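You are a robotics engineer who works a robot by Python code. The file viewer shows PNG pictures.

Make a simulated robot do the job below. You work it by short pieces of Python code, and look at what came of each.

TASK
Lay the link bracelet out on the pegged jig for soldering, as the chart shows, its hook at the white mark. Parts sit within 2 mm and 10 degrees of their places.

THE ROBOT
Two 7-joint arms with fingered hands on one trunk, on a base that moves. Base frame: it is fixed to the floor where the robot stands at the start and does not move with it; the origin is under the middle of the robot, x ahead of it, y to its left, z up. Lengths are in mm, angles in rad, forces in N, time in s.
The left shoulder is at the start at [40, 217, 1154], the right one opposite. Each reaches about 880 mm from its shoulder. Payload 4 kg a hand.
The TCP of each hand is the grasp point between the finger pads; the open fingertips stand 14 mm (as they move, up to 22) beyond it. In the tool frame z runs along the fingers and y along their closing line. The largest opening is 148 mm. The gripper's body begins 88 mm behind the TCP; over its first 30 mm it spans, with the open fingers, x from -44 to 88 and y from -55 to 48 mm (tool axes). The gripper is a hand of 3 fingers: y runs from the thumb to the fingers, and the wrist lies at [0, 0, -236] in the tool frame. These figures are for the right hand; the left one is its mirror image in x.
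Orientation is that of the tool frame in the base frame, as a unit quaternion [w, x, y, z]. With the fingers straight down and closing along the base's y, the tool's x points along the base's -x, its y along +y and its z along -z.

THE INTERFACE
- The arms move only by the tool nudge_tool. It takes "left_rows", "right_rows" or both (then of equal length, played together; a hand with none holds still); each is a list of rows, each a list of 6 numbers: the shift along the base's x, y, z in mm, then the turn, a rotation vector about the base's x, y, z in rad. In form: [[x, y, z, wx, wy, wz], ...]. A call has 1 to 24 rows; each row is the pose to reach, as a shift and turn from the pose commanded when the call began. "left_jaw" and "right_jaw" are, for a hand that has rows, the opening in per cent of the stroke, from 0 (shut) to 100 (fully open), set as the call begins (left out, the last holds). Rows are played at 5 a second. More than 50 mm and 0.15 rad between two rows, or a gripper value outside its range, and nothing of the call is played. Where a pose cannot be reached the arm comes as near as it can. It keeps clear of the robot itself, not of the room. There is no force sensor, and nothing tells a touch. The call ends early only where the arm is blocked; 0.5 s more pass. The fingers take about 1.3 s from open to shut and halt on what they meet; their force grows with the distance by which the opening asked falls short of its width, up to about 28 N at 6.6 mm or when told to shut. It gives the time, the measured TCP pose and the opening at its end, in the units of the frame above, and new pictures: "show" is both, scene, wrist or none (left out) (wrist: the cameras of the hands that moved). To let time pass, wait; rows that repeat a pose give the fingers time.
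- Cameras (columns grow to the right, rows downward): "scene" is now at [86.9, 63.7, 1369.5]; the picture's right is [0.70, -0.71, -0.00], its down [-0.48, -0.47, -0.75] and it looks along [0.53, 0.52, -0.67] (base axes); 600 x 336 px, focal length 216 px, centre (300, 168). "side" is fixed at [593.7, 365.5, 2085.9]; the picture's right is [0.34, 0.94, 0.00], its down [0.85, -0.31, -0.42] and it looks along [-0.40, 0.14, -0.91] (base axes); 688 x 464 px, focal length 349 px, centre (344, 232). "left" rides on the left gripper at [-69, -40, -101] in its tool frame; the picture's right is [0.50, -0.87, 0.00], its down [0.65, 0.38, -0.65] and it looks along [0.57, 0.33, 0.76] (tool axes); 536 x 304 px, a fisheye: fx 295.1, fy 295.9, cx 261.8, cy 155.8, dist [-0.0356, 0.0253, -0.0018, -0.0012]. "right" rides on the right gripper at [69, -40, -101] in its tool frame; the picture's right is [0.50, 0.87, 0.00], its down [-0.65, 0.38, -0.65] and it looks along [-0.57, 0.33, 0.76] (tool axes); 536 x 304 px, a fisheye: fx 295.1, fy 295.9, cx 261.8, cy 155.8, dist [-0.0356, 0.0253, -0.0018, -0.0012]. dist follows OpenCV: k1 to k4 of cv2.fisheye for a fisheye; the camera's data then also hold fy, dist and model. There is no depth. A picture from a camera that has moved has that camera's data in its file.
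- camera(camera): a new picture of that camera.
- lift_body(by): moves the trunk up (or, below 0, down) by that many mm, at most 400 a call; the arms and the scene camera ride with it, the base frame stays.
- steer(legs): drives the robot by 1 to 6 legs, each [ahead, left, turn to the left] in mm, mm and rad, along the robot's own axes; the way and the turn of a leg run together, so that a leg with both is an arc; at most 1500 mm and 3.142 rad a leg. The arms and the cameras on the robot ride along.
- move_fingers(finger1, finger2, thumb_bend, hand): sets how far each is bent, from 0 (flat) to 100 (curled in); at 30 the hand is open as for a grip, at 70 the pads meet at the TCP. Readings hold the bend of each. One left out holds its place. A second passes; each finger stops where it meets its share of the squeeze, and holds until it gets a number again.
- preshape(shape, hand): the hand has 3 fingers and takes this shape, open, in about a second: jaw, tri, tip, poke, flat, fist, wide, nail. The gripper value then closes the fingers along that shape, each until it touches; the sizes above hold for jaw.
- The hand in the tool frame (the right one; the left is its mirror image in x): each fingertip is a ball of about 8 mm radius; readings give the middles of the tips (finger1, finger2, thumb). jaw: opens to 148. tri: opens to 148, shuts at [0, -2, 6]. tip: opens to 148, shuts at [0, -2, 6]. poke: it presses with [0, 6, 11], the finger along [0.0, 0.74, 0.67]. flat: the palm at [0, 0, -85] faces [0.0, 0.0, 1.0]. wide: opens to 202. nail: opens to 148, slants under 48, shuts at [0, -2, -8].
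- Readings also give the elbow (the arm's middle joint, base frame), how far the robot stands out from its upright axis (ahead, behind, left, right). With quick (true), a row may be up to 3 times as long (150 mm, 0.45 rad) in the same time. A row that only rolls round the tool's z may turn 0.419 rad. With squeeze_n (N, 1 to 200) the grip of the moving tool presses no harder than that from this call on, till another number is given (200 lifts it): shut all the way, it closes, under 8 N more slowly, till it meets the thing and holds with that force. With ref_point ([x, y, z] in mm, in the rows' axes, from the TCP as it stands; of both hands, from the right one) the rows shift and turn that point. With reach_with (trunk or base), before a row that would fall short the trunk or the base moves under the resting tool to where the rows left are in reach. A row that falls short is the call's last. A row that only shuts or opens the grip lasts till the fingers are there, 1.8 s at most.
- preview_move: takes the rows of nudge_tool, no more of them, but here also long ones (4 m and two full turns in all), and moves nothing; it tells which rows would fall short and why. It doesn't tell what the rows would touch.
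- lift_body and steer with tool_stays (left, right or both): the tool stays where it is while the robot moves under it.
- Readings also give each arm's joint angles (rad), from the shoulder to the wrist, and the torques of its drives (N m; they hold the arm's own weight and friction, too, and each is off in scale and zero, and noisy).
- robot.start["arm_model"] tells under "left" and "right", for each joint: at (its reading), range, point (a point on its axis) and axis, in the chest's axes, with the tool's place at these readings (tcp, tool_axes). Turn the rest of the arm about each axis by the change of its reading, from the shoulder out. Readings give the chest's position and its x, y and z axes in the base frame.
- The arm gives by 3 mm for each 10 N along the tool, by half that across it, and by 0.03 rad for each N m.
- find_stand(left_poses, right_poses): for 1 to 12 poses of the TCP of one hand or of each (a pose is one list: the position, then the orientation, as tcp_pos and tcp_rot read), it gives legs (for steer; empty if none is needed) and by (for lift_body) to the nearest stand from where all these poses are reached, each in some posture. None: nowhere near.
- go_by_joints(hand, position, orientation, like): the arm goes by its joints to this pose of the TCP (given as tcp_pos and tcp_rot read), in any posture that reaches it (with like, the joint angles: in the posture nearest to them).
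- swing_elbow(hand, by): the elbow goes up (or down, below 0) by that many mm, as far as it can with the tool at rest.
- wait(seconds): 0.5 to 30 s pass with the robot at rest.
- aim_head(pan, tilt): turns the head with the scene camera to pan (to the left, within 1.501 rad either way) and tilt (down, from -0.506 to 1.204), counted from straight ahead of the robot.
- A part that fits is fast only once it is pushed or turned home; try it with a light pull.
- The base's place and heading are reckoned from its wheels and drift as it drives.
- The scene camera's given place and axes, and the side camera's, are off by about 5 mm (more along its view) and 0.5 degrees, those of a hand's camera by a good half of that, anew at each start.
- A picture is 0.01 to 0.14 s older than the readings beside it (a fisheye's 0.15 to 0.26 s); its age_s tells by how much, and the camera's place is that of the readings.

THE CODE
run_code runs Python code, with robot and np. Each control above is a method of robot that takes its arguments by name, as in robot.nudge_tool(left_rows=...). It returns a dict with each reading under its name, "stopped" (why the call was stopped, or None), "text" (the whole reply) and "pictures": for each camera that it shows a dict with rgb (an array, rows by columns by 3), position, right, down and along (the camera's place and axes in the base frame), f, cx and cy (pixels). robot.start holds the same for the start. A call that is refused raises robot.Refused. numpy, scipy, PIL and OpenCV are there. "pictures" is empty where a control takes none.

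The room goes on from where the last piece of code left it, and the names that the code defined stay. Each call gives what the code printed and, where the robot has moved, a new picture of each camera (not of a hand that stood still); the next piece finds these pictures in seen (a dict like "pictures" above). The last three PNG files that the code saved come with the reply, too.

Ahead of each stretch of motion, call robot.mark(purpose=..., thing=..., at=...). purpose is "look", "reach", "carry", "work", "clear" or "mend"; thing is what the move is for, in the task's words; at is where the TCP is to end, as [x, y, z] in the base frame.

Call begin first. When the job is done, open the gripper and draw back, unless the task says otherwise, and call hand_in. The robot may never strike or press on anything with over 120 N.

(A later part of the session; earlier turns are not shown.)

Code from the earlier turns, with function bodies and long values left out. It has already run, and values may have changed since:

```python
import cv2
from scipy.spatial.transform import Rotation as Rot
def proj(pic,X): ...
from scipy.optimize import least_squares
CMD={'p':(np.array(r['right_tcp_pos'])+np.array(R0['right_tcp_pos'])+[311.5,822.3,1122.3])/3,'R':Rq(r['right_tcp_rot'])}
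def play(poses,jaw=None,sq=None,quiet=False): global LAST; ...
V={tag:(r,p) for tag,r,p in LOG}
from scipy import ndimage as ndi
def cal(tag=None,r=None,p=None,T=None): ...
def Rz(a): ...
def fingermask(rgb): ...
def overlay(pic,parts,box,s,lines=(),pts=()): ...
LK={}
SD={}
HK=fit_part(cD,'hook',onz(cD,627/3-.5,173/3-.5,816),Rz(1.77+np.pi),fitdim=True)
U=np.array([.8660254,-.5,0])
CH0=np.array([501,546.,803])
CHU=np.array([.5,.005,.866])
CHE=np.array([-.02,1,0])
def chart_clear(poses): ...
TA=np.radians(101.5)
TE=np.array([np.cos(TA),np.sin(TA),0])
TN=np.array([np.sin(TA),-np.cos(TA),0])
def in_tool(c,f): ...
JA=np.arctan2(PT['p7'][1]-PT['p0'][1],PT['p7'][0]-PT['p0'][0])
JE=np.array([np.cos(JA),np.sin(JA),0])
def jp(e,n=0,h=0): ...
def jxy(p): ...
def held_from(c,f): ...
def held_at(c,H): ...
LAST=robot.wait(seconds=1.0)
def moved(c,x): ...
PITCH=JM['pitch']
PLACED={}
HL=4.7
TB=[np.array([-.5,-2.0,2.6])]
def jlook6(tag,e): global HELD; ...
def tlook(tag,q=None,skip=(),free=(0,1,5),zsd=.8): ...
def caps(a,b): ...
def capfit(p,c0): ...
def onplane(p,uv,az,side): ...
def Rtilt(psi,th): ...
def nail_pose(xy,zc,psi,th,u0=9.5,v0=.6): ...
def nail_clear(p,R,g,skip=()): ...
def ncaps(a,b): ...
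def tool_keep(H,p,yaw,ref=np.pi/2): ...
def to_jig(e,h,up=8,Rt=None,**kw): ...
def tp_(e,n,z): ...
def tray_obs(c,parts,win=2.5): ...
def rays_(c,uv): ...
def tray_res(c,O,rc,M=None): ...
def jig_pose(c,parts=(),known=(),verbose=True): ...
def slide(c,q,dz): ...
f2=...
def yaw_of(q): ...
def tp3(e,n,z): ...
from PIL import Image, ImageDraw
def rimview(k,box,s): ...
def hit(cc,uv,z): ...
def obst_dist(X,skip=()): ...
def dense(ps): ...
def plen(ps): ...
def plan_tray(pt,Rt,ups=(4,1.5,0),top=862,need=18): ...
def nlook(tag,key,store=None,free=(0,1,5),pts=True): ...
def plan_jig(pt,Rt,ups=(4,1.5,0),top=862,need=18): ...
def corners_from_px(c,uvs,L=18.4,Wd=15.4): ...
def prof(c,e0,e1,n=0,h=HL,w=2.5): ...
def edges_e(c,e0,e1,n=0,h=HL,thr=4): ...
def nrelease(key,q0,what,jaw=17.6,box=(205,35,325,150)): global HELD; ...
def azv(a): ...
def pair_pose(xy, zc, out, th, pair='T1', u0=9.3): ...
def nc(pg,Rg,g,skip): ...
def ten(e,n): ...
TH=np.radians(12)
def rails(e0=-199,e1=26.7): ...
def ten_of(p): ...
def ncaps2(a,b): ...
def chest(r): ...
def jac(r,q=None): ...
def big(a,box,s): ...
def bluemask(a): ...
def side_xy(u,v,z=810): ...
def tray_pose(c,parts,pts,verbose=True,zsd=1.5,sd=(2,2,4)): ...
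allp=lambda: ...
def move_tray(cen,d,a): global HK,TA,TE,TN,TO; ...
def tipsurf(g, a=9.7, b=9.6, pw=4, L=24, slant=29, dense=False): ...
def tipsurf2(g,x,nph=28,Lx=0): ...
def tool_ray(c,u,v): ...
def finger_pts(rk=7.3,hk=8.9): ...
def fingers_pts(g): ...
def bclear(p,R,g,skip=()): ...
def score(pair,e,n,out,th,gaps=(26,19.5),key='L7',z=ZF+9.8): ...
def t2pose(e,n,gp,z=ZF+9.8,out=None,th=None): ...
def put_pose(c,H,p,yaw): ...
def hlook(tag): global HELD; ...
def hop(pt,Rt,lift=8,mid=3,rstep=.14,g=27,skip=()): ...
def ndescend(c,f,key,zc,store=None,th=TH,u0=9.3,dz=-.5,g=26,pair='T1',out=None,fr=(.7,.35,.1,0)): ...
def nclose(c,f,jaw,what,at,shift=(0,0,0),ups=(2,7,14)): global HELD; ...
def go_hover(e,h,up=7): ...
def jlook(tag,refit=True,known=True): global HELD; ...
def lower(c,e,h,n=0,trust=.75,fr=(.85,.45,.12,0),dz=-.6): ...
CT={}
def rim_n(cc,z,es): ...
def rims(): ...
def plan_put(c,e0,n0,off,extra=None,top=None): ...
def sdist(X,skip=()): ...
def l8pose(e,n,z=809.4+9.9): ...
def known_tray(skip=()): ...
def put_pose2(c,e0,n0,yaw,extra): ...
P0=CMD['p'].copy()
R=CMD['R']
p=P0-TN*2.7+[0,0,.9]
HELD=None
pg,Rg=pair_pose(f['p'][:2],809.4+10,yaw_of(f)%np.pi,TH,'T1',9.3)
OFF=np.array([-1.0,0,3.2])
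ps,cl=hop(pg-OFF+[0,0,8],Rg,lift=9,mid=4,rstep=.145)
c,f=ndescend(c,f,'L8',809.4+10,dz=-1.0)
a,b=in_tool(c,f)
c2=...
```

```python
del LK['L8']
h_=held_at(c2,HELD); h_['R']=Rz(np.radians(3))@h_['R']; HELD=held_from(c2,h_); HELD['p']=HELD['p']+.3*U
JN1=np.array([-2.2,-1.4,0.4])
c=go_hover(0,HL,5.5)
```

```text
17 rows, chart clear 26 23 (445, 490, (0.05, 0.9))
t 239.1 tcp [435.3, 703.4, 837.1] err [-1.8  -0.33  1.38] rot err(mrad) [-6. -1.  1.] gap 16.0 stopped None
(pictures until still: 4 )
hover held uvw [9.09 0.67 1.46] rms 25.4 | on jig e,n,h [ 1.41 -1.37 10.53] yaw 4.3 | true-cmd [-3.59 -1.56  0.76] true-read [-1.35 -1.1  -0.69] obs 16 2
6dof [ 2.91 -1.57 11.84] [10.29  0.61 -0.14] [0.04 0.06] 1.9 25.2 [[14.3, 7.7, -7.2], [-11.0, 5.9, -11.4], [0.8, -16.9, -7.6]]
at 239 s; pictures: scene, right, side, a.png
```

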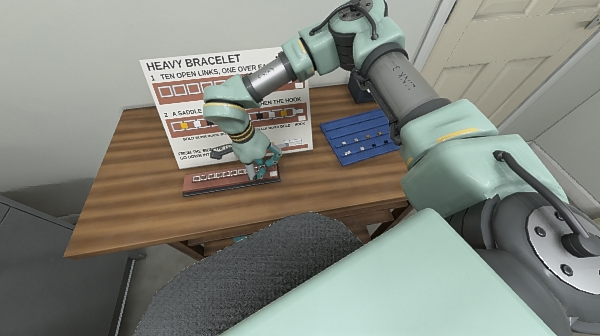

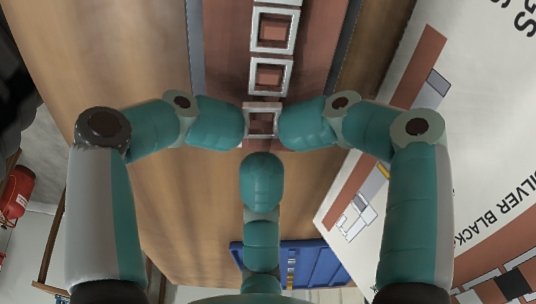

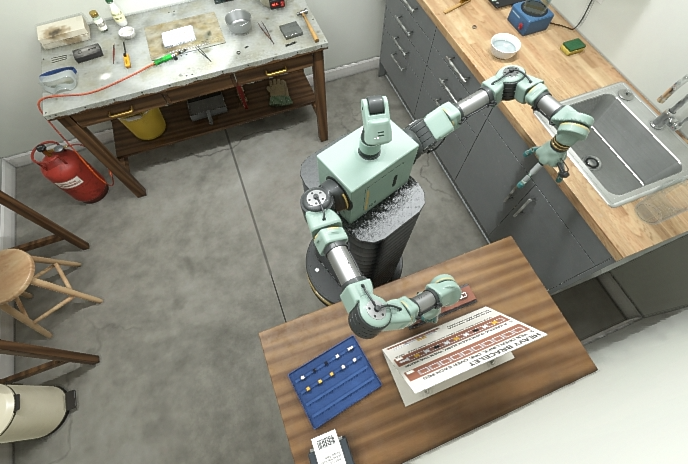

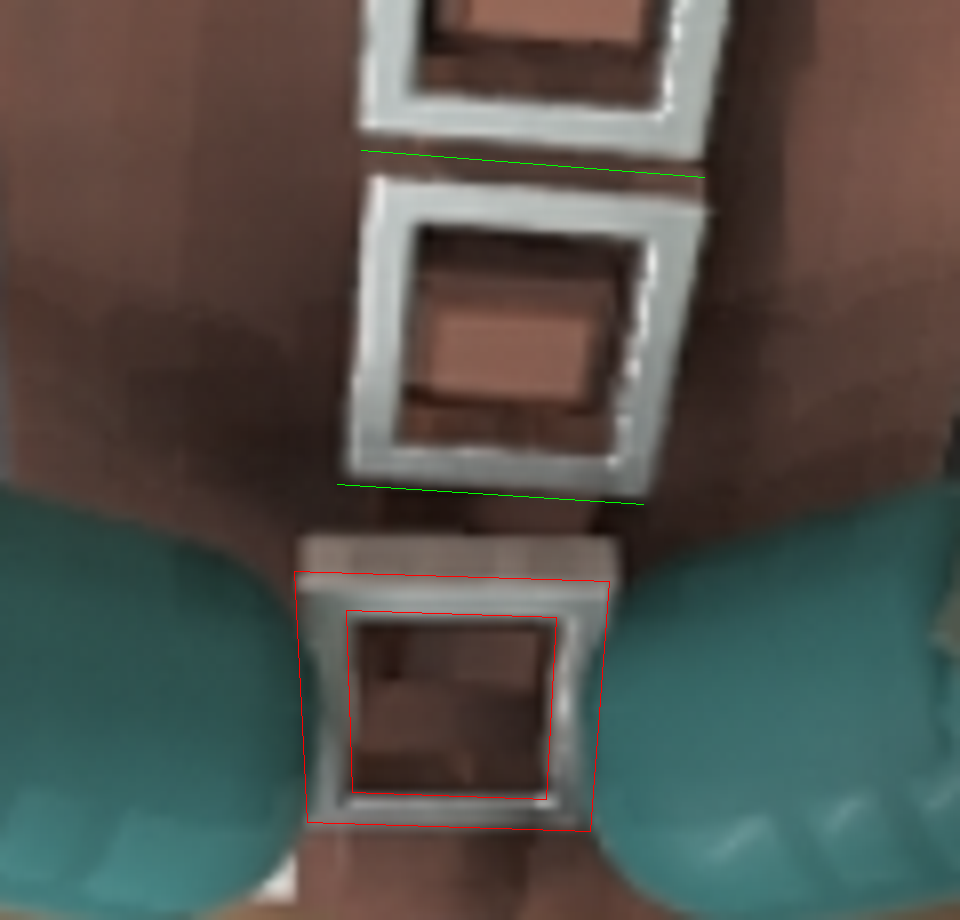

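```python
h_=held_at(c,HELD); h_['R']=Rz(np.radians(-.5))@h_['R']; h_['p']=h_['p']-.25*JE; HELD=held_from(c,h_)
c=lower(c,0.2,7.6,n=-.1,trust=.85,dz=-1.0)
q0=dict(PLACED['L4'],p=jp(0,0,HL),R=Rz(JA))
print(np.array(LAST['right_tcp_pos'])-CMD['p'],[(round(float(e),1),d) for e,d in edges_e(c,-.8*PITCH,1.7*PITCH)])
overlay(c,[held_at(c,HELD)]+list(PLACED.values()),(205,35,325,150),8).save('a.png')
```

```text
step e,n,h [-0.97  0.51 -3.93]
(pictures until still: 4 )
seat held uvw [9.08 0.41 1.46] rms 26.9 | on jig e,n,h [-0.22  0.11  5.9 ] yaw -0.8 | true-cmd [-2.92 -2.17  0.06] true-read [-1.8  -0.65 -0.17] obs 14 1
[-1.04 -1.78  0.61] [(-11.2, 5), (-9.8, 4), (-8.6, -9), (-4.4, -4), (-2.6, 5), (5.3, 14), (8.0, -9), (11.0, -7), (12.1, 13), (13.6, 5), (14.3, -16), (18.3, 11), (28.6, 22), (29.3, -4), (30.7, -18), (33.1, 23)]
at 241 s; pictures: scene, right, side, a.png
```

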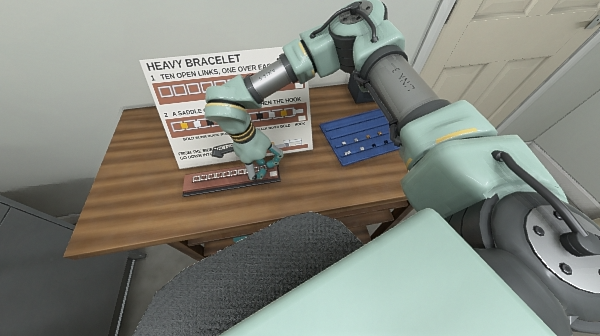

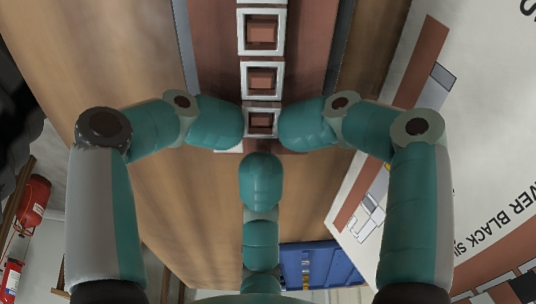

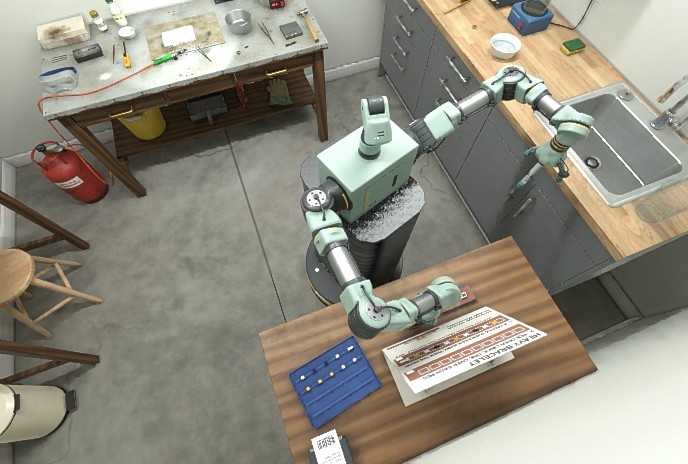

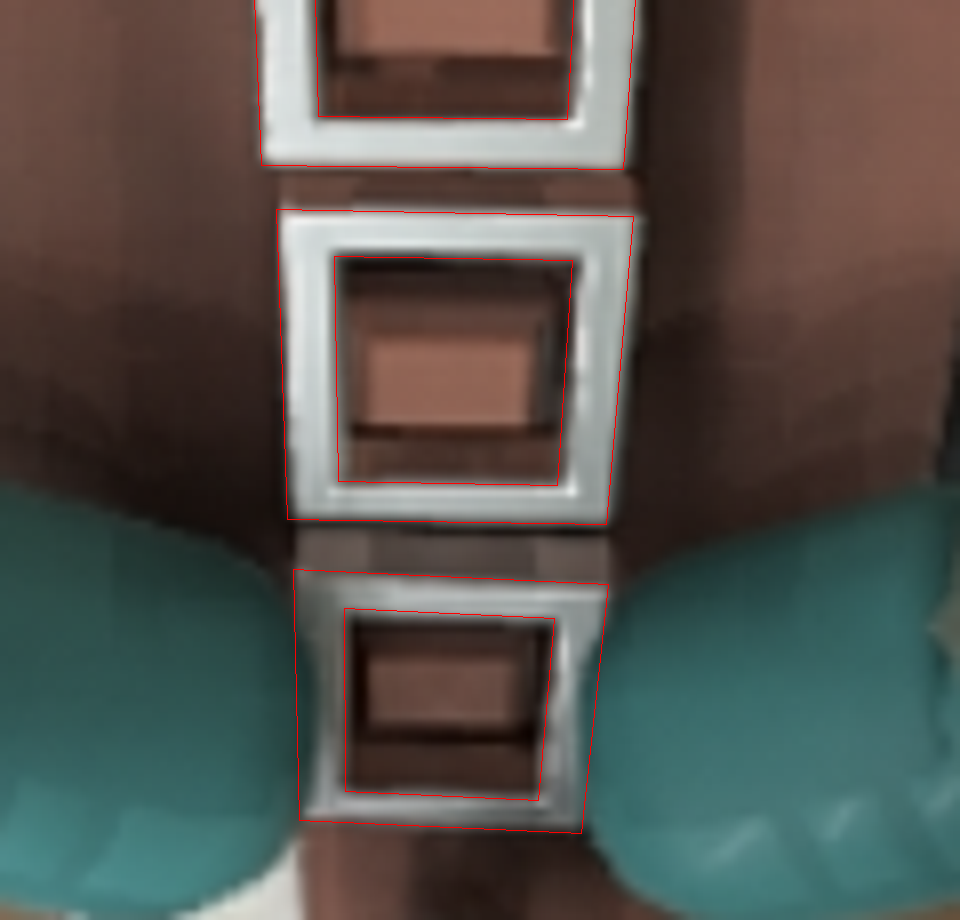

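```python
c=lower(c,0.0,4.9,n=0.1,trust=1,fr=(0,),dz=0)
ed=[(round(float(e),1),d) for e,d in edges_e(c,-.8*PITCH,1.7*PITCH)]; print(ed)
x=jxy(held_at(c,HELD)['p'])
if abs(x[0])<.8 and x[2]<5.8:
    c,f=nrelease('L0',q0,'link on peg 1 of 10',jaw=18.2)
    print([(round(float(e),1),d) for e,d in edges_e(c,-.8*PITCH,1.7*PITCH)], LAST['right_fingertips'])
else: overlay(c,[q0]+list(PLACED.values()),(205,35,325,150),8).save('a.png')
```

```text
step e,n,h [ 0.22  0.11 -1.  ]
(pictures until still: 5 )
seat held uvw [9.06 0.41 1.46] rms 25.0 | on jig e,n,h [-0.82  0.31  5.76] yaw -0.4 | true-cmd [-2.76 -2.97  0.93] true-read [-1.93 -0.92 -0.43] obs 14 1
[(-11.2, 5), (-9.0, -8), (-4.8, -4), (-3.0, 6), (4.9, 13), (7.4, -9), (10.8, -6), (11.9, 14), (14.5, -15), (18.3, 6), (23.2, -5), (28.6, 22), (29.2, -4), (30.8, -20), (33.2, 19)]
at 241 s; pictures: scene, side, a.png
```

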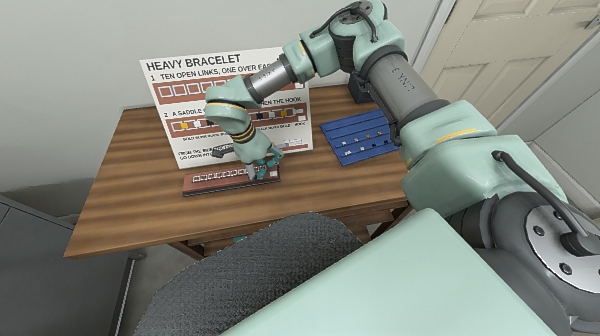

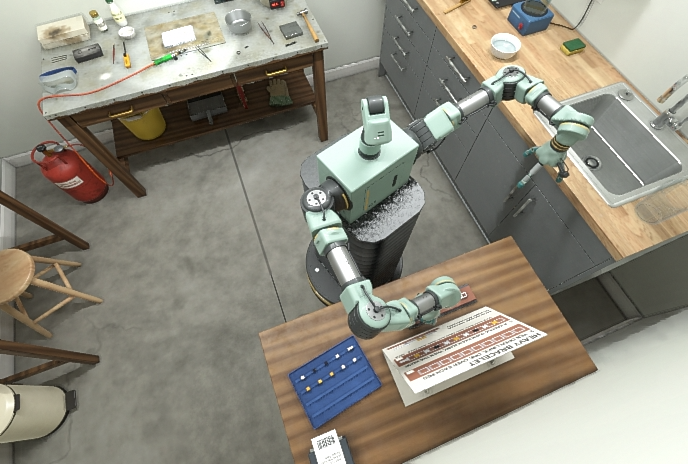

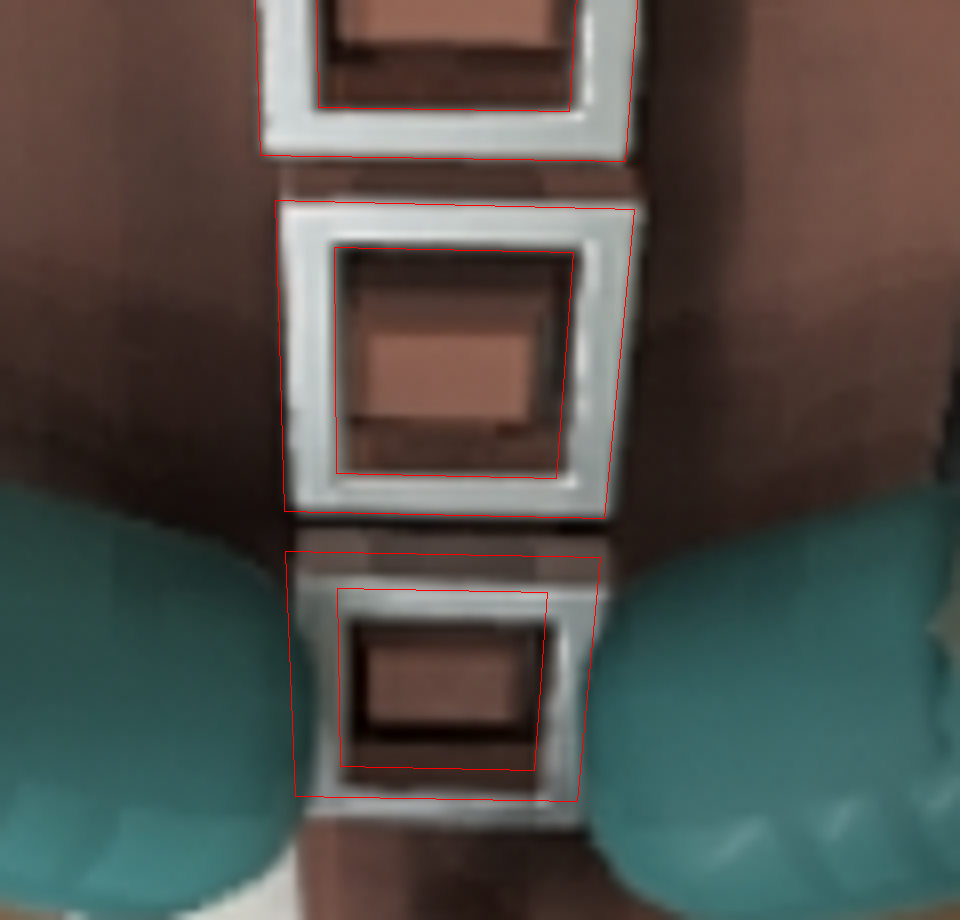

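```python
c=lower(c,0.2,4.9,n=0.2,trust=1,fr=(.8,0),dz=0)
ed=[(round(float(e),1),d) for e,d in edges_e(c,-.8*PITCH,1.7*PITCH)]; print(ed)
x=jxy(held_at(c,HELD)['p'])
overlay(c,[q0]+list(PLACED.values()),(205,35,325,150),8).save('b.png')
if abs(x[0])<.7 and x[2]<5.6:
    c,f=nrelease('L0',q0,'link on peg 1 of 10',jaw=18.2)
    print([(round(float(e),1),d) for e,d in edges_e(c,-.8*PITCH,1.7*PITCH)], LAST['right_fingertips'])
```

```text
step e,n,h [ 1.02 -0.05 -0.86]
seat held uvw [7.77 0.46 1.75] rms 23.2 | on jig e,n,h [-0.51  0.2   4.3 ] yaw -0.1 | true-cmd [-2.82 -2.35  0.35] true-read [-1.58 -0.42 -1.28] obs 15 1
[(-9.5, 9), (-6.8, -10), (6.5, 14), (9.2, -14), (12.1, 14), (14.3, -14), (18.2, 11), (28.4, 17), (30.9, -20), (33.4, 17), (34.7, 4)]
t 243.3 tcp [436.1, 702.9, 831.9] err [-1.56 -1.11  1.97] rot err(mrad) [-8.  1. -6.] gap 25.6 stopped None
(pictures until still: 4 )
jig fix [-0.35 -0.01  0.06  0.19  0.03  0.89] sd [0.17 2.   0.23] {'side': 12, 'rib': 0, 'peg': 0, 'pt': 0} rms 0.19
lies at [0.78 0.12 4.7 ] yaw -0.2 rms 22.8 | 6dof [0.93 0.12 4.88] normal [0.01 0.01]
[(-8.9, 6), (-7.3, 5), (-6.3, -14), (-3.0, 4), (2.0, -4), (7.4, 17), (10.0, -11), (11.9, 16), (14.5, -22), (17.9, 6), (28.5, 19), (30.7, -19), (33.2, 19), (34.7, 4), (35.4, -21)] [[18.1, 10.6, -7.9], [-18.6, 9.4, -9.0], [0.0, -21.0, -8.1]]
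at 243 s; pictures: scene, right, side, b.png, a.png
```

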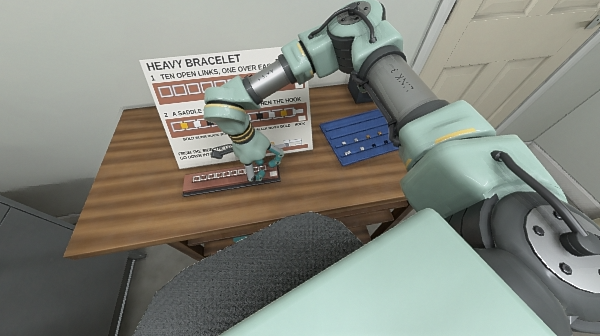

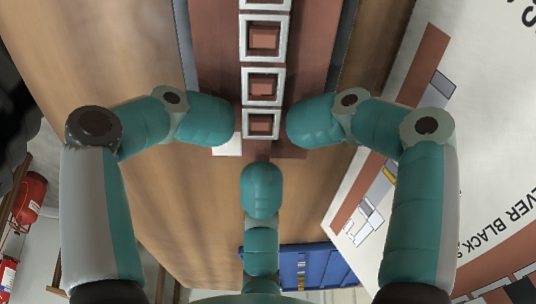

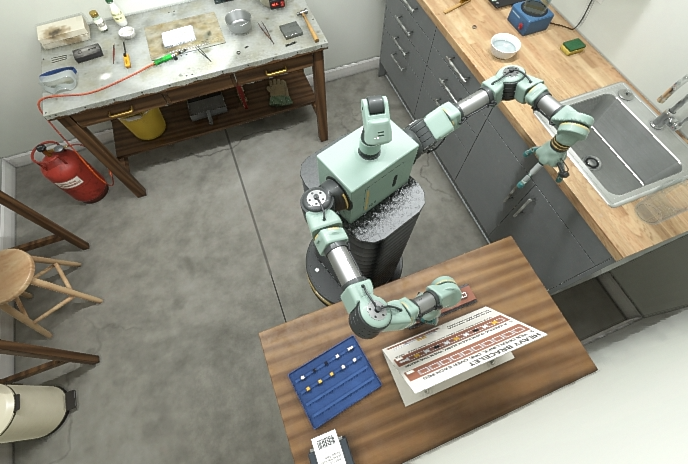

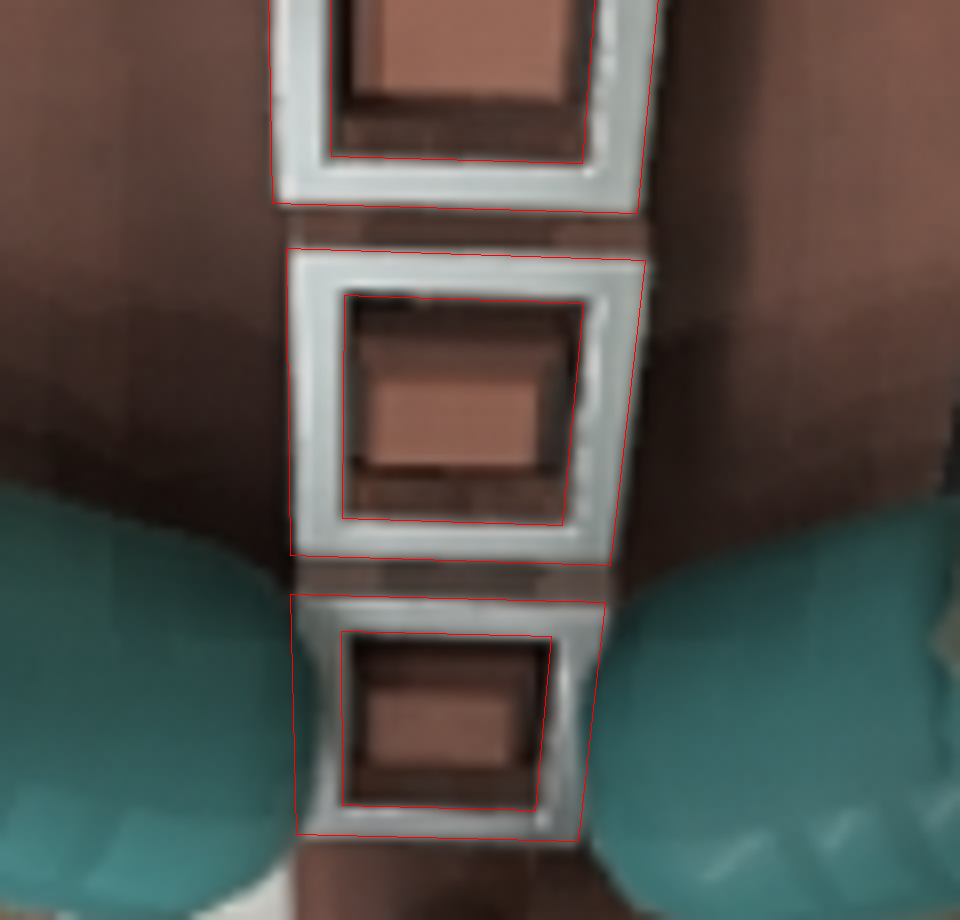

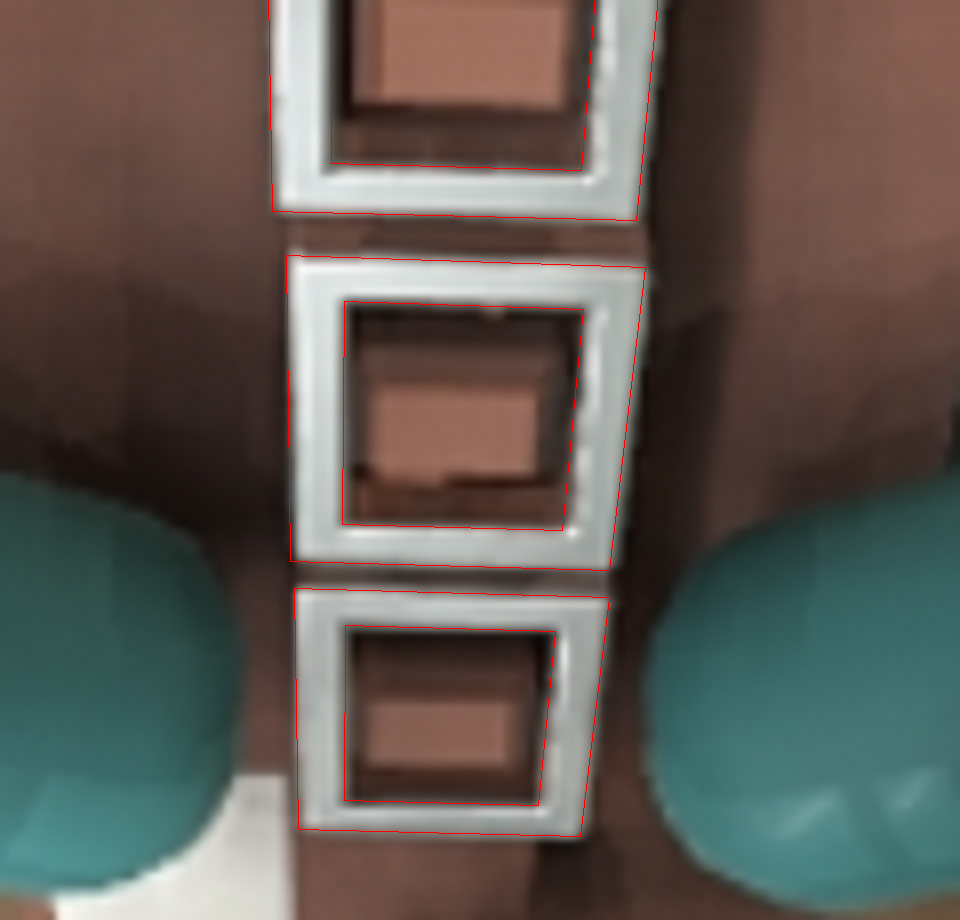

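```python
def rectify(cc,o,a,b,ra,rb,res=.05):
    A,B=np.meshgrid(np.arange(*ra,res),np.arange(*rb,res)); X=o+A[...,None]*a+B[...,None]*b; uv=proj(cc,X.reshape(-1,3)).reshape(*A.shape,2).astype(np.float32)
    return cv2.remap(cc['rgb'],uv[...,0],uv[...,1],cv2.INTER_CUBIC)
ks=['82L7h','83L7g','84L7p','85L7p']+[k for k in V if k.endswith(('L8h3',))]+[[k for k in V if k.endswith('L8g')][-1]]; print(ks)
tiles=[]
for k in ks:
    cc=cal(k); best=None
    for d in ([-.8,3.5,1.7],[3.5,1.5,1.7]):
        c_=tray_pose(moved(cc,np.r_[d,0,0,-12*(d[0]>0)]),allp(),known_tray(),verbose=False,sd=(3,3,20))
        if best is None or len(c_['O'])>len(best['O']): best=c_
    CT[k]=best
    im=rectify(best,SD['G1']['p']+4.6*TN,-TE,np.array([0,0,-1.]),(-8,8),(-3,9)); tiles.append(im)
big_=np.vstack([np.hstack(tiles[:3]),np.hstack(tiles[3:6])]); big_=np.clip(big_.astype(float)**.7*255**.3,0,255).astype(np.uint8)
Image.fromarray(big_).resize((1920,960),Image.BICUBIC).save('a.png')
print({k:np.round(jxy(q['p'])-[int(k[1])*PITCH,0,0],2)[:2] for k,q in sorted(PLACED.items())})
```

```text
['82L7h', '83L7g', '84L7p', '85L7p', '126L8h3', '127L8g']
{'L0': array([0.78, 0.12]), 'L1': array([0.46, 0.06]), 'L2': array([ 0.72, -0.51]), 'L3': array([-0.09, -0.48]), 'L4': array([ 0.51, -0.37]), 'L5': array([ 0.44, -0.37]), 'L6': array([-0.28, -0.36]), 'L7': array([ 0.06, -0.43]), 'L8': array([ 0.38, -0.39]), 'L9': array([-0.39, -0.36])}
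at 243 s; pictures: a.png
```

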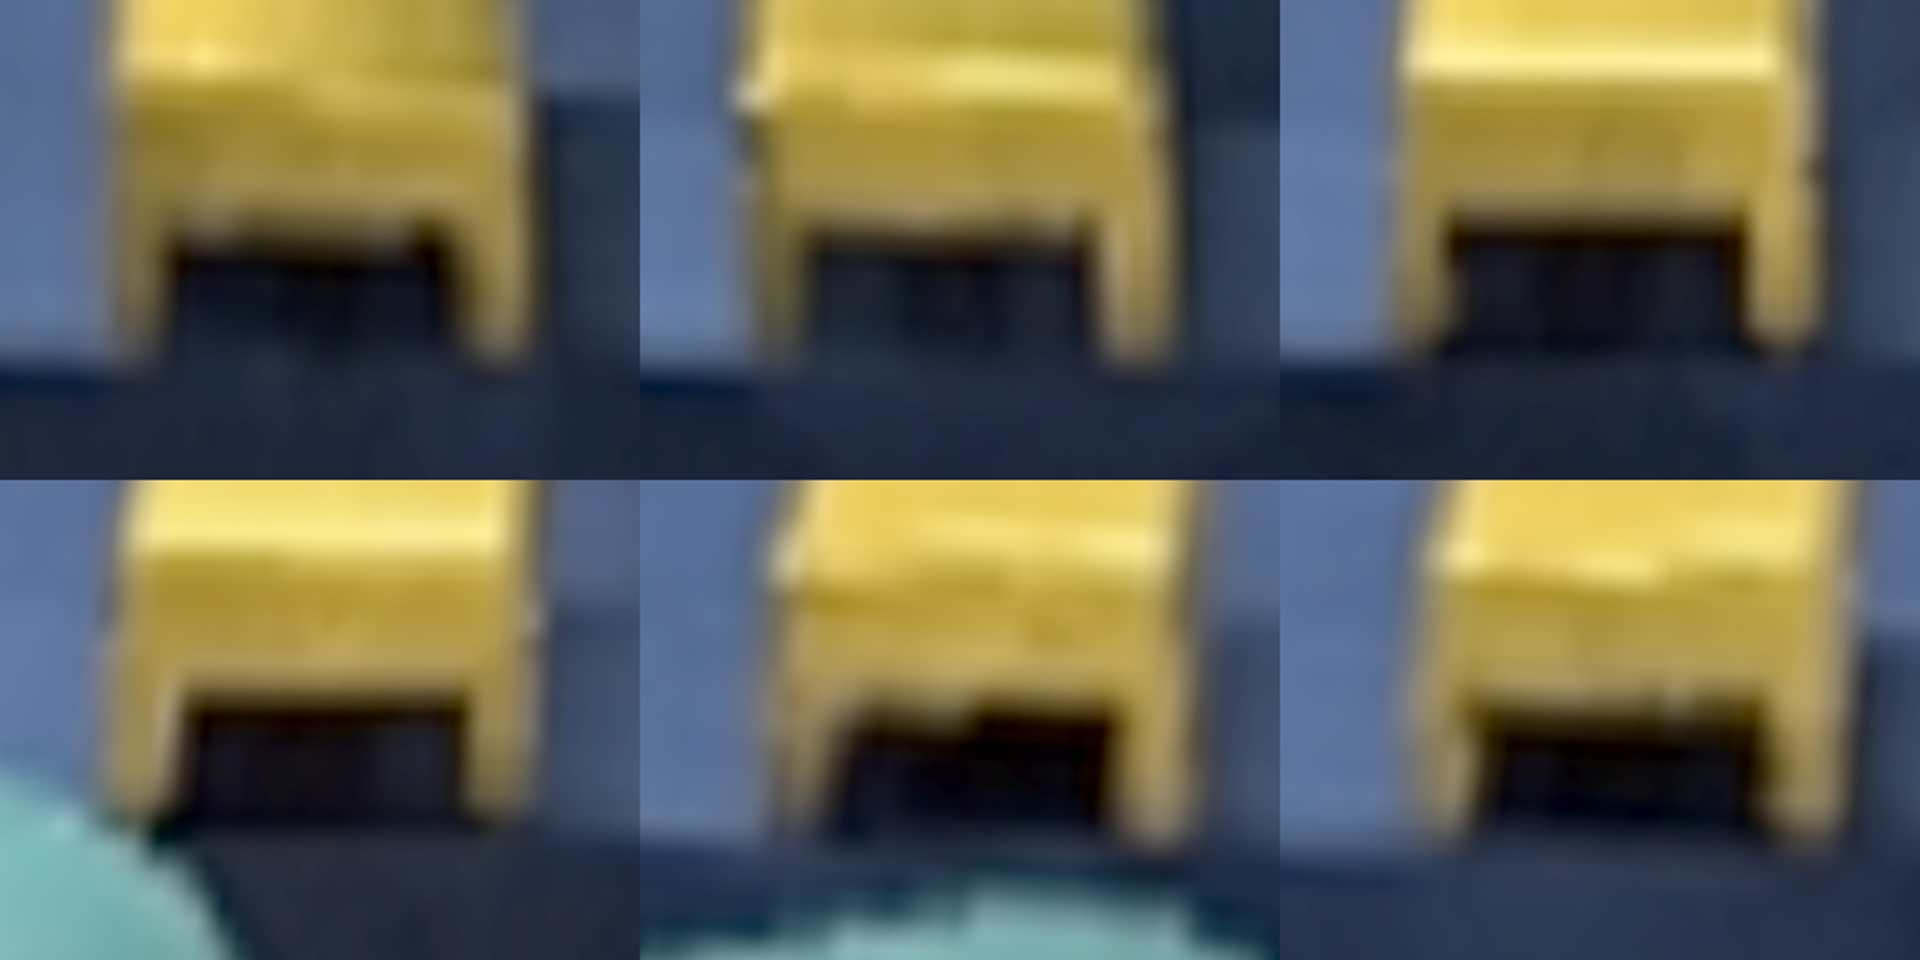

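```python
tiles=[]
for k in ('A','A2','A3','B',[k for k in V if k.endswith('hover')][-3],[k for k in V if k.endswith('hover')][-2]):
    try:
        cc=cal(k); im=rectify(cc,CH0,-CHE,-CHU,(-200,0),(-85,-5),.22); tiles.append(im); print(k,im.shape)
    except Exception as ex: print(k,ex)
Image.fromarray(np.vstack([np.hstack(tiles[i:i+2]) for i in (0,2,4)])).save('a.png')
```

```text
A (364, 910, 3)
A2 (364, 910, 3)
A3 (364, 910, 3)
B (364, 910, 3)
98hover (364, 910, 3)
114hover (364, 910, 3)
at 243 s; pictures: a.png
```

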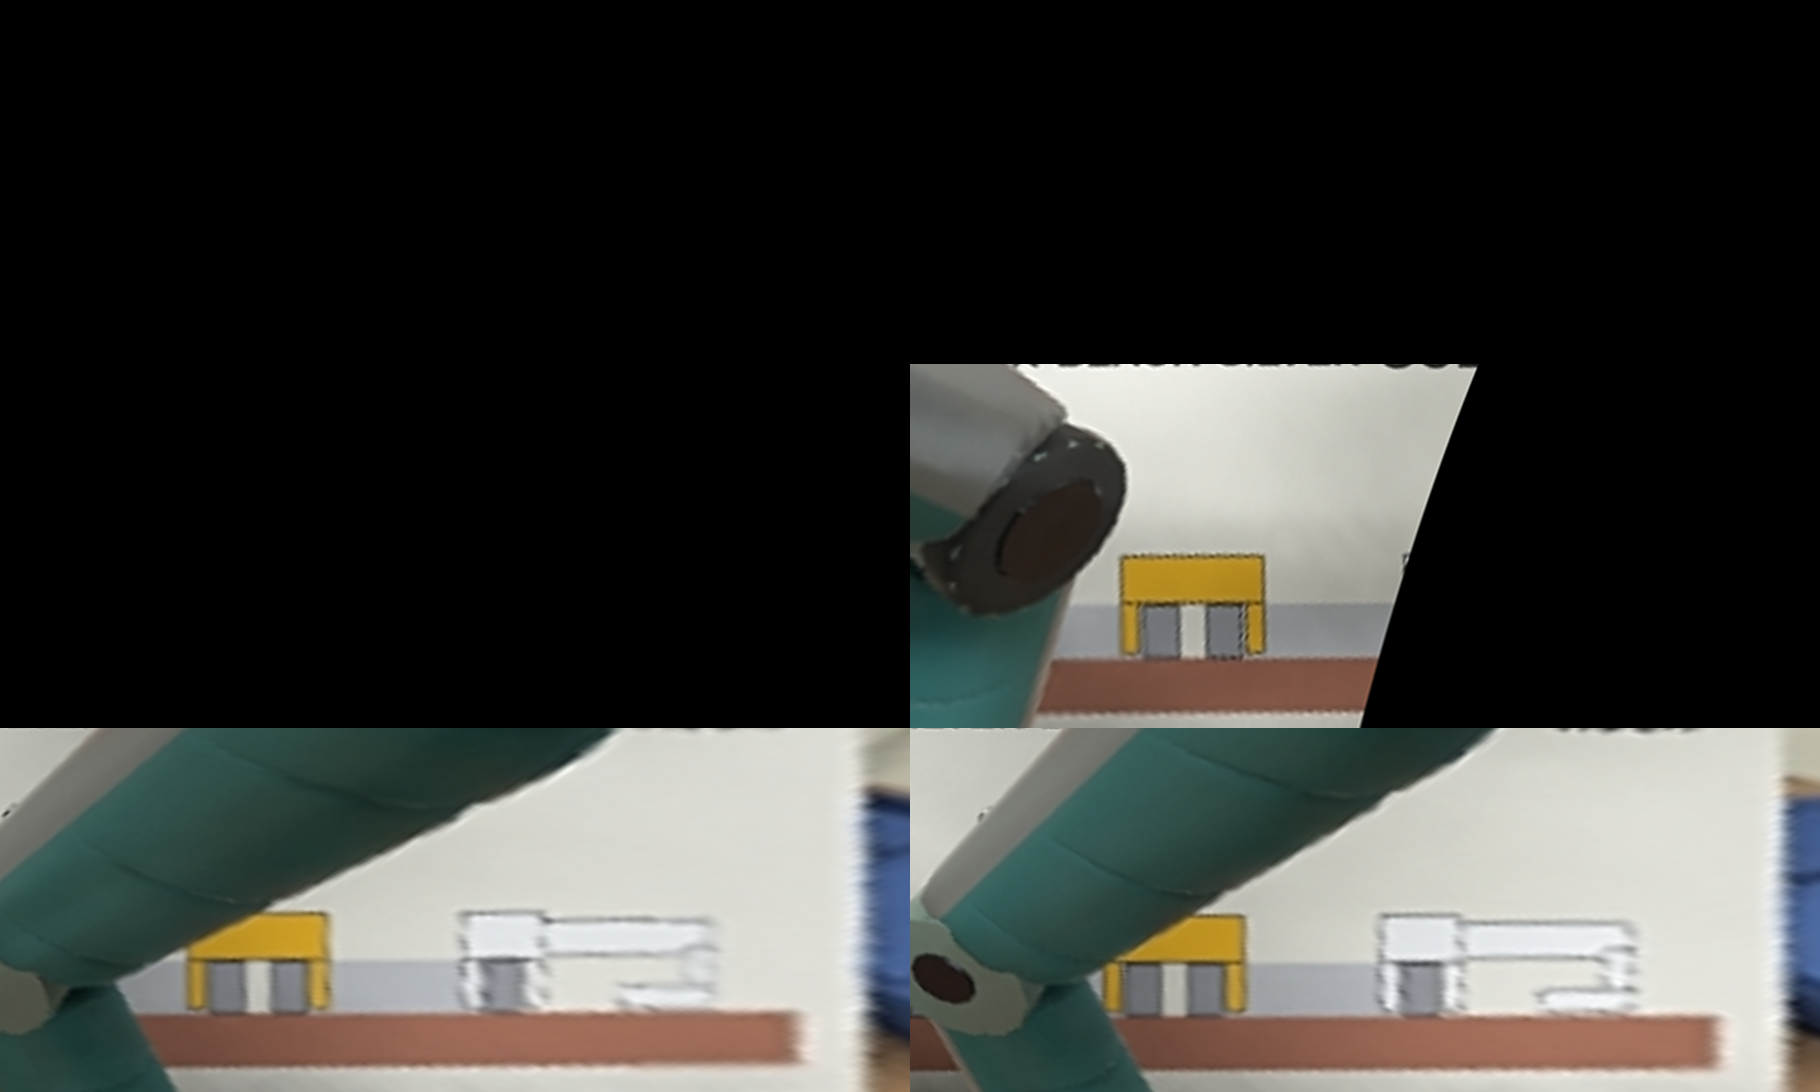

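```python
print(SD['G1']['dim'],HK['dim'])
THS=np.radians(8); JOPEN=11.2; JSHUT=5.6
for k,q in SD.items():
    pg,Rg=pair_pose(q['p'][:2],816+6.3,TA,THS,'T1',7.5); b=bclear(pg,Rg,16.6,(k,)); print(k,ten_of(q['p'])[:2],min((v[3],v[2]) for v in b.values()),min(v[1] for v in b.values()),round(chart_clear([(pg+[0,0,a],Rg) for a in (0,40)])))
```

```text
[10.25  9.2 ] [18.68  8.7   6.39  5.47]
S1 [0. 0.] (3.4, 'H') 6.7 37
S2 [-44.5   0. ] (3.3, 'S3') 6.7 57
S3 [-44.5 -39.5] (3.3, 'S2') 6.7 86
G1 [-89.   0.] (3.3, 'B1') 6.7 92
G2 [-133.5   -0. ] (3.3, 'B2') 6.7 132
G3 [-178.    0.] (3.3, 'S4') 6.7 173
B1 [-89.  -39.5] (3.3, 'G1') 6.7 114
B2 [-133.5  -39.5] (3.3, 'G2') 6.7 149
S4 [-178.   -39.5] (3.3, 'G3') 6.7 188
at 243 s; pictures: none, as the robot has not moved
```

```python
def spose(q,dz=0): return pair_pose(q['p'][:2],816+6.3+dz,TA,THS,'T1',7.5)
SOFF=np.array([-.3,-.7,2.6])
def to_saddle(key,what,up=9,jaw=None):
    pg,Rg=spose(SD[key]); ps=plan_tray(pg-SOFF+[0,0,up],Rg)
    robot.mark(purpose="reach", thing=what, at=[float(v) for v in pg])
    play(ps,jaw=jaw); TB[0]=SOFF.copy()
    c,f=nlook(key+'h',key,SD,free=(0,1)); return c,f
c,f=to_saddle('G1','gold saddle')
overlay(c,list(SD.values()),(150,10,390,200),4,lines=rails(-204.7)).save('a.png')
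overlay(c,[f],(235,80,290,135),16).save('b.png')
```

```text
13 rows, chart clear 29 25 (455, 505, (0.1, 0.9))
t 246.4 tcp [523.6, 347.3, 827.2] err [ 0.71 -2.62  2.68] rot err(mrad) [-7. -3. -4.] gap 25.9 stopped None
tray fix [-0.07  0.47  1.75 -0.93  0.58  6.64] sd [0.13 0.51 0.18] edges 40 pts 1 rms 0.6
part moved [-0.37  0.43  0.  ] yaw 100.8 in tool [10.98  0.27 11.36] -0.2 rms 15.7 true-cmd [-0.07 -1.01  4.33] read-cmd [ 0.71 -2.62  2.68]
at 246 s; pictures: scene, right, side, a.png, b.png
```

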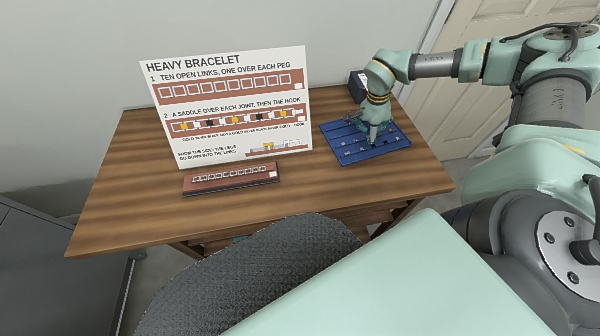

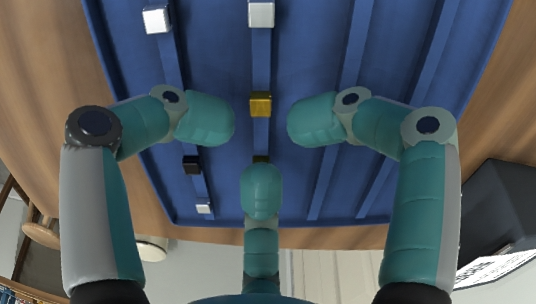

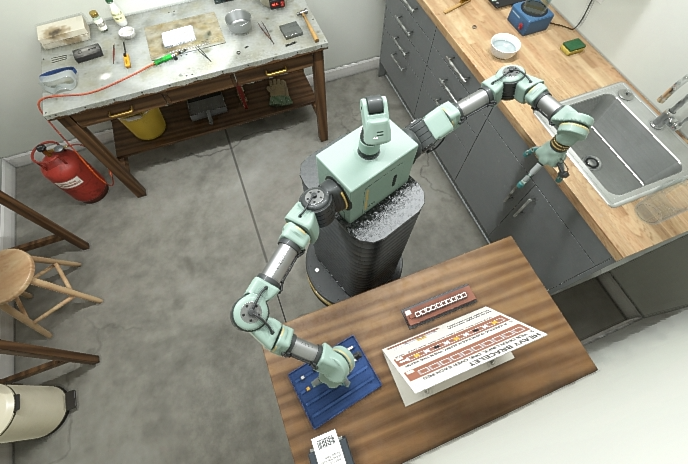

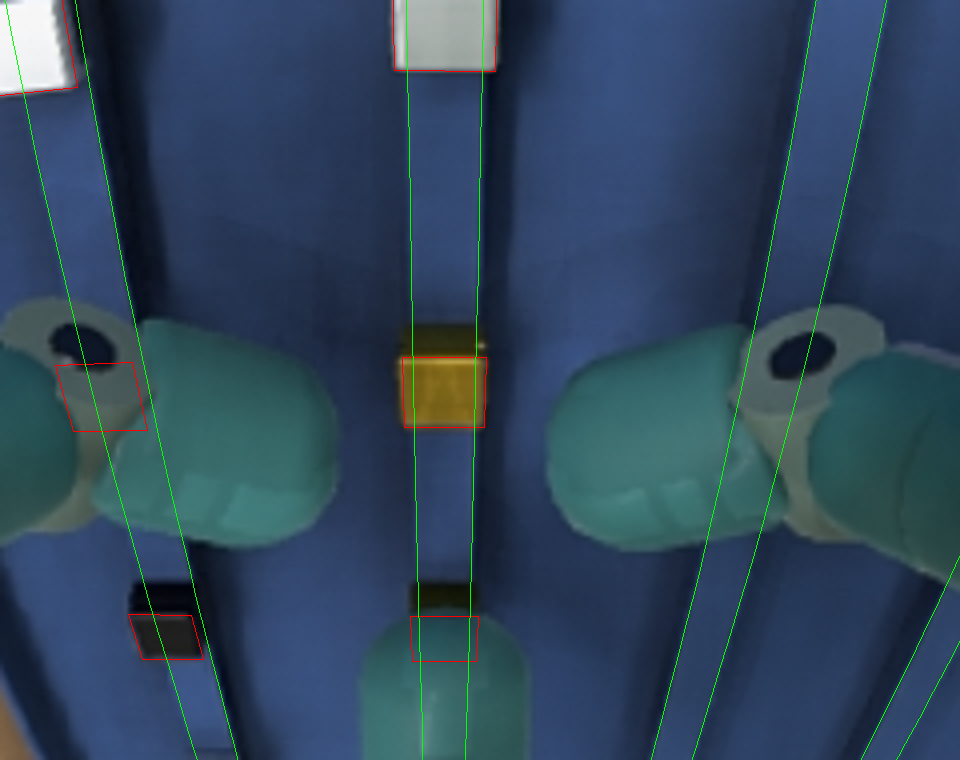

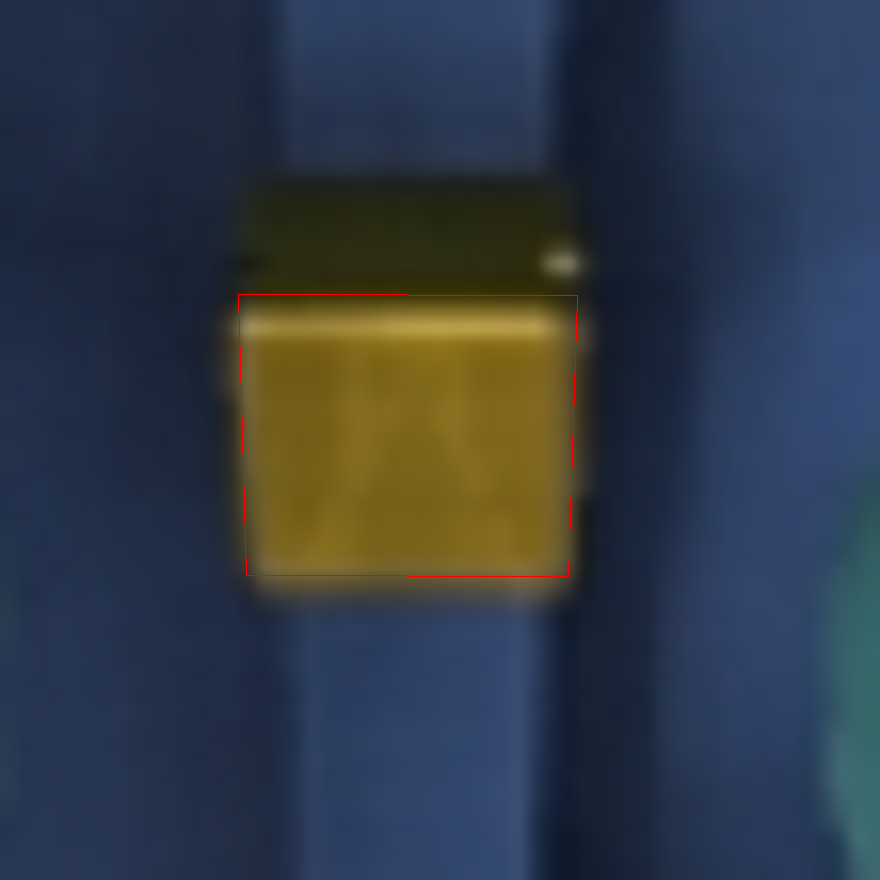

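```python
def sedges(kind):
    # (start, end, weight) in the part's frame; +x is toward the camera
    if kind=='saddle':
        return [((-5.1,-3.4,0),(-5.1,3.4,0),1),((5.1,-3.4,0),(5.1,3.4,0),.6),((5.1,-3.3,-6.5),(5.1,3.3,-6.5),1),
                ((-4.2,-4.65,0),(4.2,-4.65,0),1),((-4.2,4.65,0),(4.2,4.65,0),1),((5.1,-4.55,-1.5),(5.1,-4.55,-5.3),.6),((5.1,4.55,-1.5),(5.1,4.55,-5.3),.6)]
def sfit(c,q,free=(0,1,5),win=(2.6,1.6,1.2),prior=(2,2,.01,.01,.08,.08),verbose=False,E=None):
    rgb=np.sqrt(c['rgb'].astype(float)+8)*12; fm=ndi.binary_dilation(fingermask(c['rgb']))
    p,R=q['p'].copy(),q['R'].copy()
    if q['kind']=='saddle' and (c['position']-p)@R[:,0]<0: R=R@Rz(np.pi)
    p0,R0_=p.copy(),R.copy(); E=sedges(q['kind']) if E is None else E; free=list(free); x=np.zeros(len(free)); piv=np.array([0,0,-3.3])
    def un(x):
        d=np.zeros(6); d[free]=x; R_=Rz(d[5])@R0_@Rot.from_rotvec([d[3],d[4],0]).as_matrix(); return p0+R0_@piv+d[:3]-R_@piv,R_
    for w_ in win:
        p,R=un(x); O=[]
        for j,(a,b,wt) in enumerate(E):
            a,b=np.array(a,float),np.array(b,float); ua,ub=proj(c,p+np.array([a,b])@R.T); t=(ub-ua)/np.linalg.norm(ub-ua); nrm=np.array([-t[1],t[0]])
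            for s in np.linspace(0,1,7 if np.linalg.norm(ub-ua)>8 else 3):
                X=a+(b-a)*s; u=proj(c,p+R@X)[0]; ss=np.arange(-w_-1,w_+1.01,.1); pts=u+np.outer(ss,nrm)
                if fm[np.round(pts[10:-10,1]).astype(int),np.round(pts[10:-10,0]).astype(int)].any(): continue
                y=np.mean([[ndi.map_coordinates(rgb[...,k],[pts[:,1]+o*t[1],pts[:,0]+o*t[0]],order=1) for k in range(3)] for o in (-.8,0,.8)],0)
                g=np.linalg.norm(ndi.gaussian_filter1d(y,4,axis=1,order=1),axis=0)*10; i=10+np.argmax(g[10:-10])
                if i in (10,len(ss)-11) or g[i]<5: continue
                lo,hi=i-8,i+9; ww=np.clip(g[lo:hi]-.6*g[i],0,None); o=(ss[lo:hi]*ww).sum()/ww.sum()
                O.append((X,u+o*nrm,nrm,wt*min(1,g[i]/20),j))
        def fr(x):
            p_,R_=un(x); uv=proj(c,p_+np.array([o[0] for o in O])@R_.T)
            return np.r_[((uv-[o[1] for o in O])*[o[2] for o in O]).sum(1)*[o[3] for o in O]/.35,x/np.array(prior)[free]]
        s=least_squares(fr,x,loss='soft_l1',x_scale=np.array(prior)[free]); x=s.x
    p,R=un(x); r=s.fun[:len(O)]*.35/np.array([o[3] for o in O]); J=np.array([o[4] for o in O])
    if verbose: print('   edges',{j:(int((J==j).sum()),round(float(r[J==j].mean()),2)) for j in sorted(set(J.tolist()))})
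    return dict(q,p=p,R=R,rms=float(np.sqrt(np.mean(r**2))),O=O)
def sview(c,q,box=None,s=14,parts=(),E=None):
    u,v=proj(c,q['p'])[0].astype(int); box=(u-32,v-30,u+32,v+30) if box is None else box
    cc=dict(c); cc['rgb']=np.clip(c['rgb'].astype(float)**.8*255**.2,0,255).astype(np.uint8)
    im=overlay(cc,list(parts),box,s,lines=[q['p']+np.array([a,b],float)@q['R'].T for a,b,w_ in (sedges(q['kind']) if E is None else E)]); d=ImageDraw.Draw(im)
    for o in q.get('O',[]):
        x,y=(o[1]+.5-np.array(box[:2]))*s; d.ellipse([x-2,y-2,x+2,y+2],fill=(255,0,255))
    return im
def pitch_of(q): return np.degrees(np.arcsin(q['R'][2,0]))
f=sfit(c,SD['G1'],free=(0,1,4,5),verbose=True); print(ten_of(f['p']),np.degrees(yaw_of(f)-TA),pitch_of(f),f['rms'])
f=sfit(c,SD['G1'],verbose=True); print(ten_of(f['p']),np.degrees(yaw_of(f)-TA),f['rms'])
f2=sfit(c,SD['B1'],verbose=True); print(ten_of(f2['p']),np.degrees(yaw_of(f2)-TA),f2['rms'])
f3=sfit(c,SD['S2'],verbose=True); print(ten_of(f3['p']),np.degrees(yaw_of(f3)-TA),f3['rms'])
sview(c,f).save('a.png')
```

```text
edges {0: (7, -0.23), 1: (7, -0.13), 2: (7, 0.28), 3: (7, -0.15), 4: (7, 0.16), 5: (3, -0.21), 6: (3, -0.02)}
[-89.08  -0.23 816.  ] 0.07809202478240641 -0.7594481423231964 0.24671592896843178
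   edges {0: (7, -0.17), 1: (7, -0.28), 2: (7, 0.29), 3: (7, -0.15), 4: (7, 0.16), 5: (3, -0.2), 6: (3, -0.01)}
[-89.11  -0.23 816.  ] 0.05084603104280767 0.2601837476090822
Traceback (most recent call last):
  File "code171", line 42, in <module>
    f2=sfit(c,SD['B1'],verbose=True); print(ten_of(f2['p']),np.degrees(yaw_of(f2)-TA),f2['rms'])
  File "code171", line 28, in sfit
    s=least_squares(fr,x,loss='soft_l1',x_scale=np.array(prior)[free]); x=s.x
  File "code171", line 26, in fr
    p_,R_=un(x); uv=proj(c,p_+np.array([o[0] for o in O])@R_.T)
                              ~~~~~~~~~~~~~~~~~~~~~~~~~~~^~~~~
ValueError: matmul: Input operand 1 has a mismatch in its core dimension 0, with gufunc signature (n?,k),(k,m?)->(n?,m?) (size 3 is different from 0)
at 246 s; pictures: none, as the robot has not moved
```

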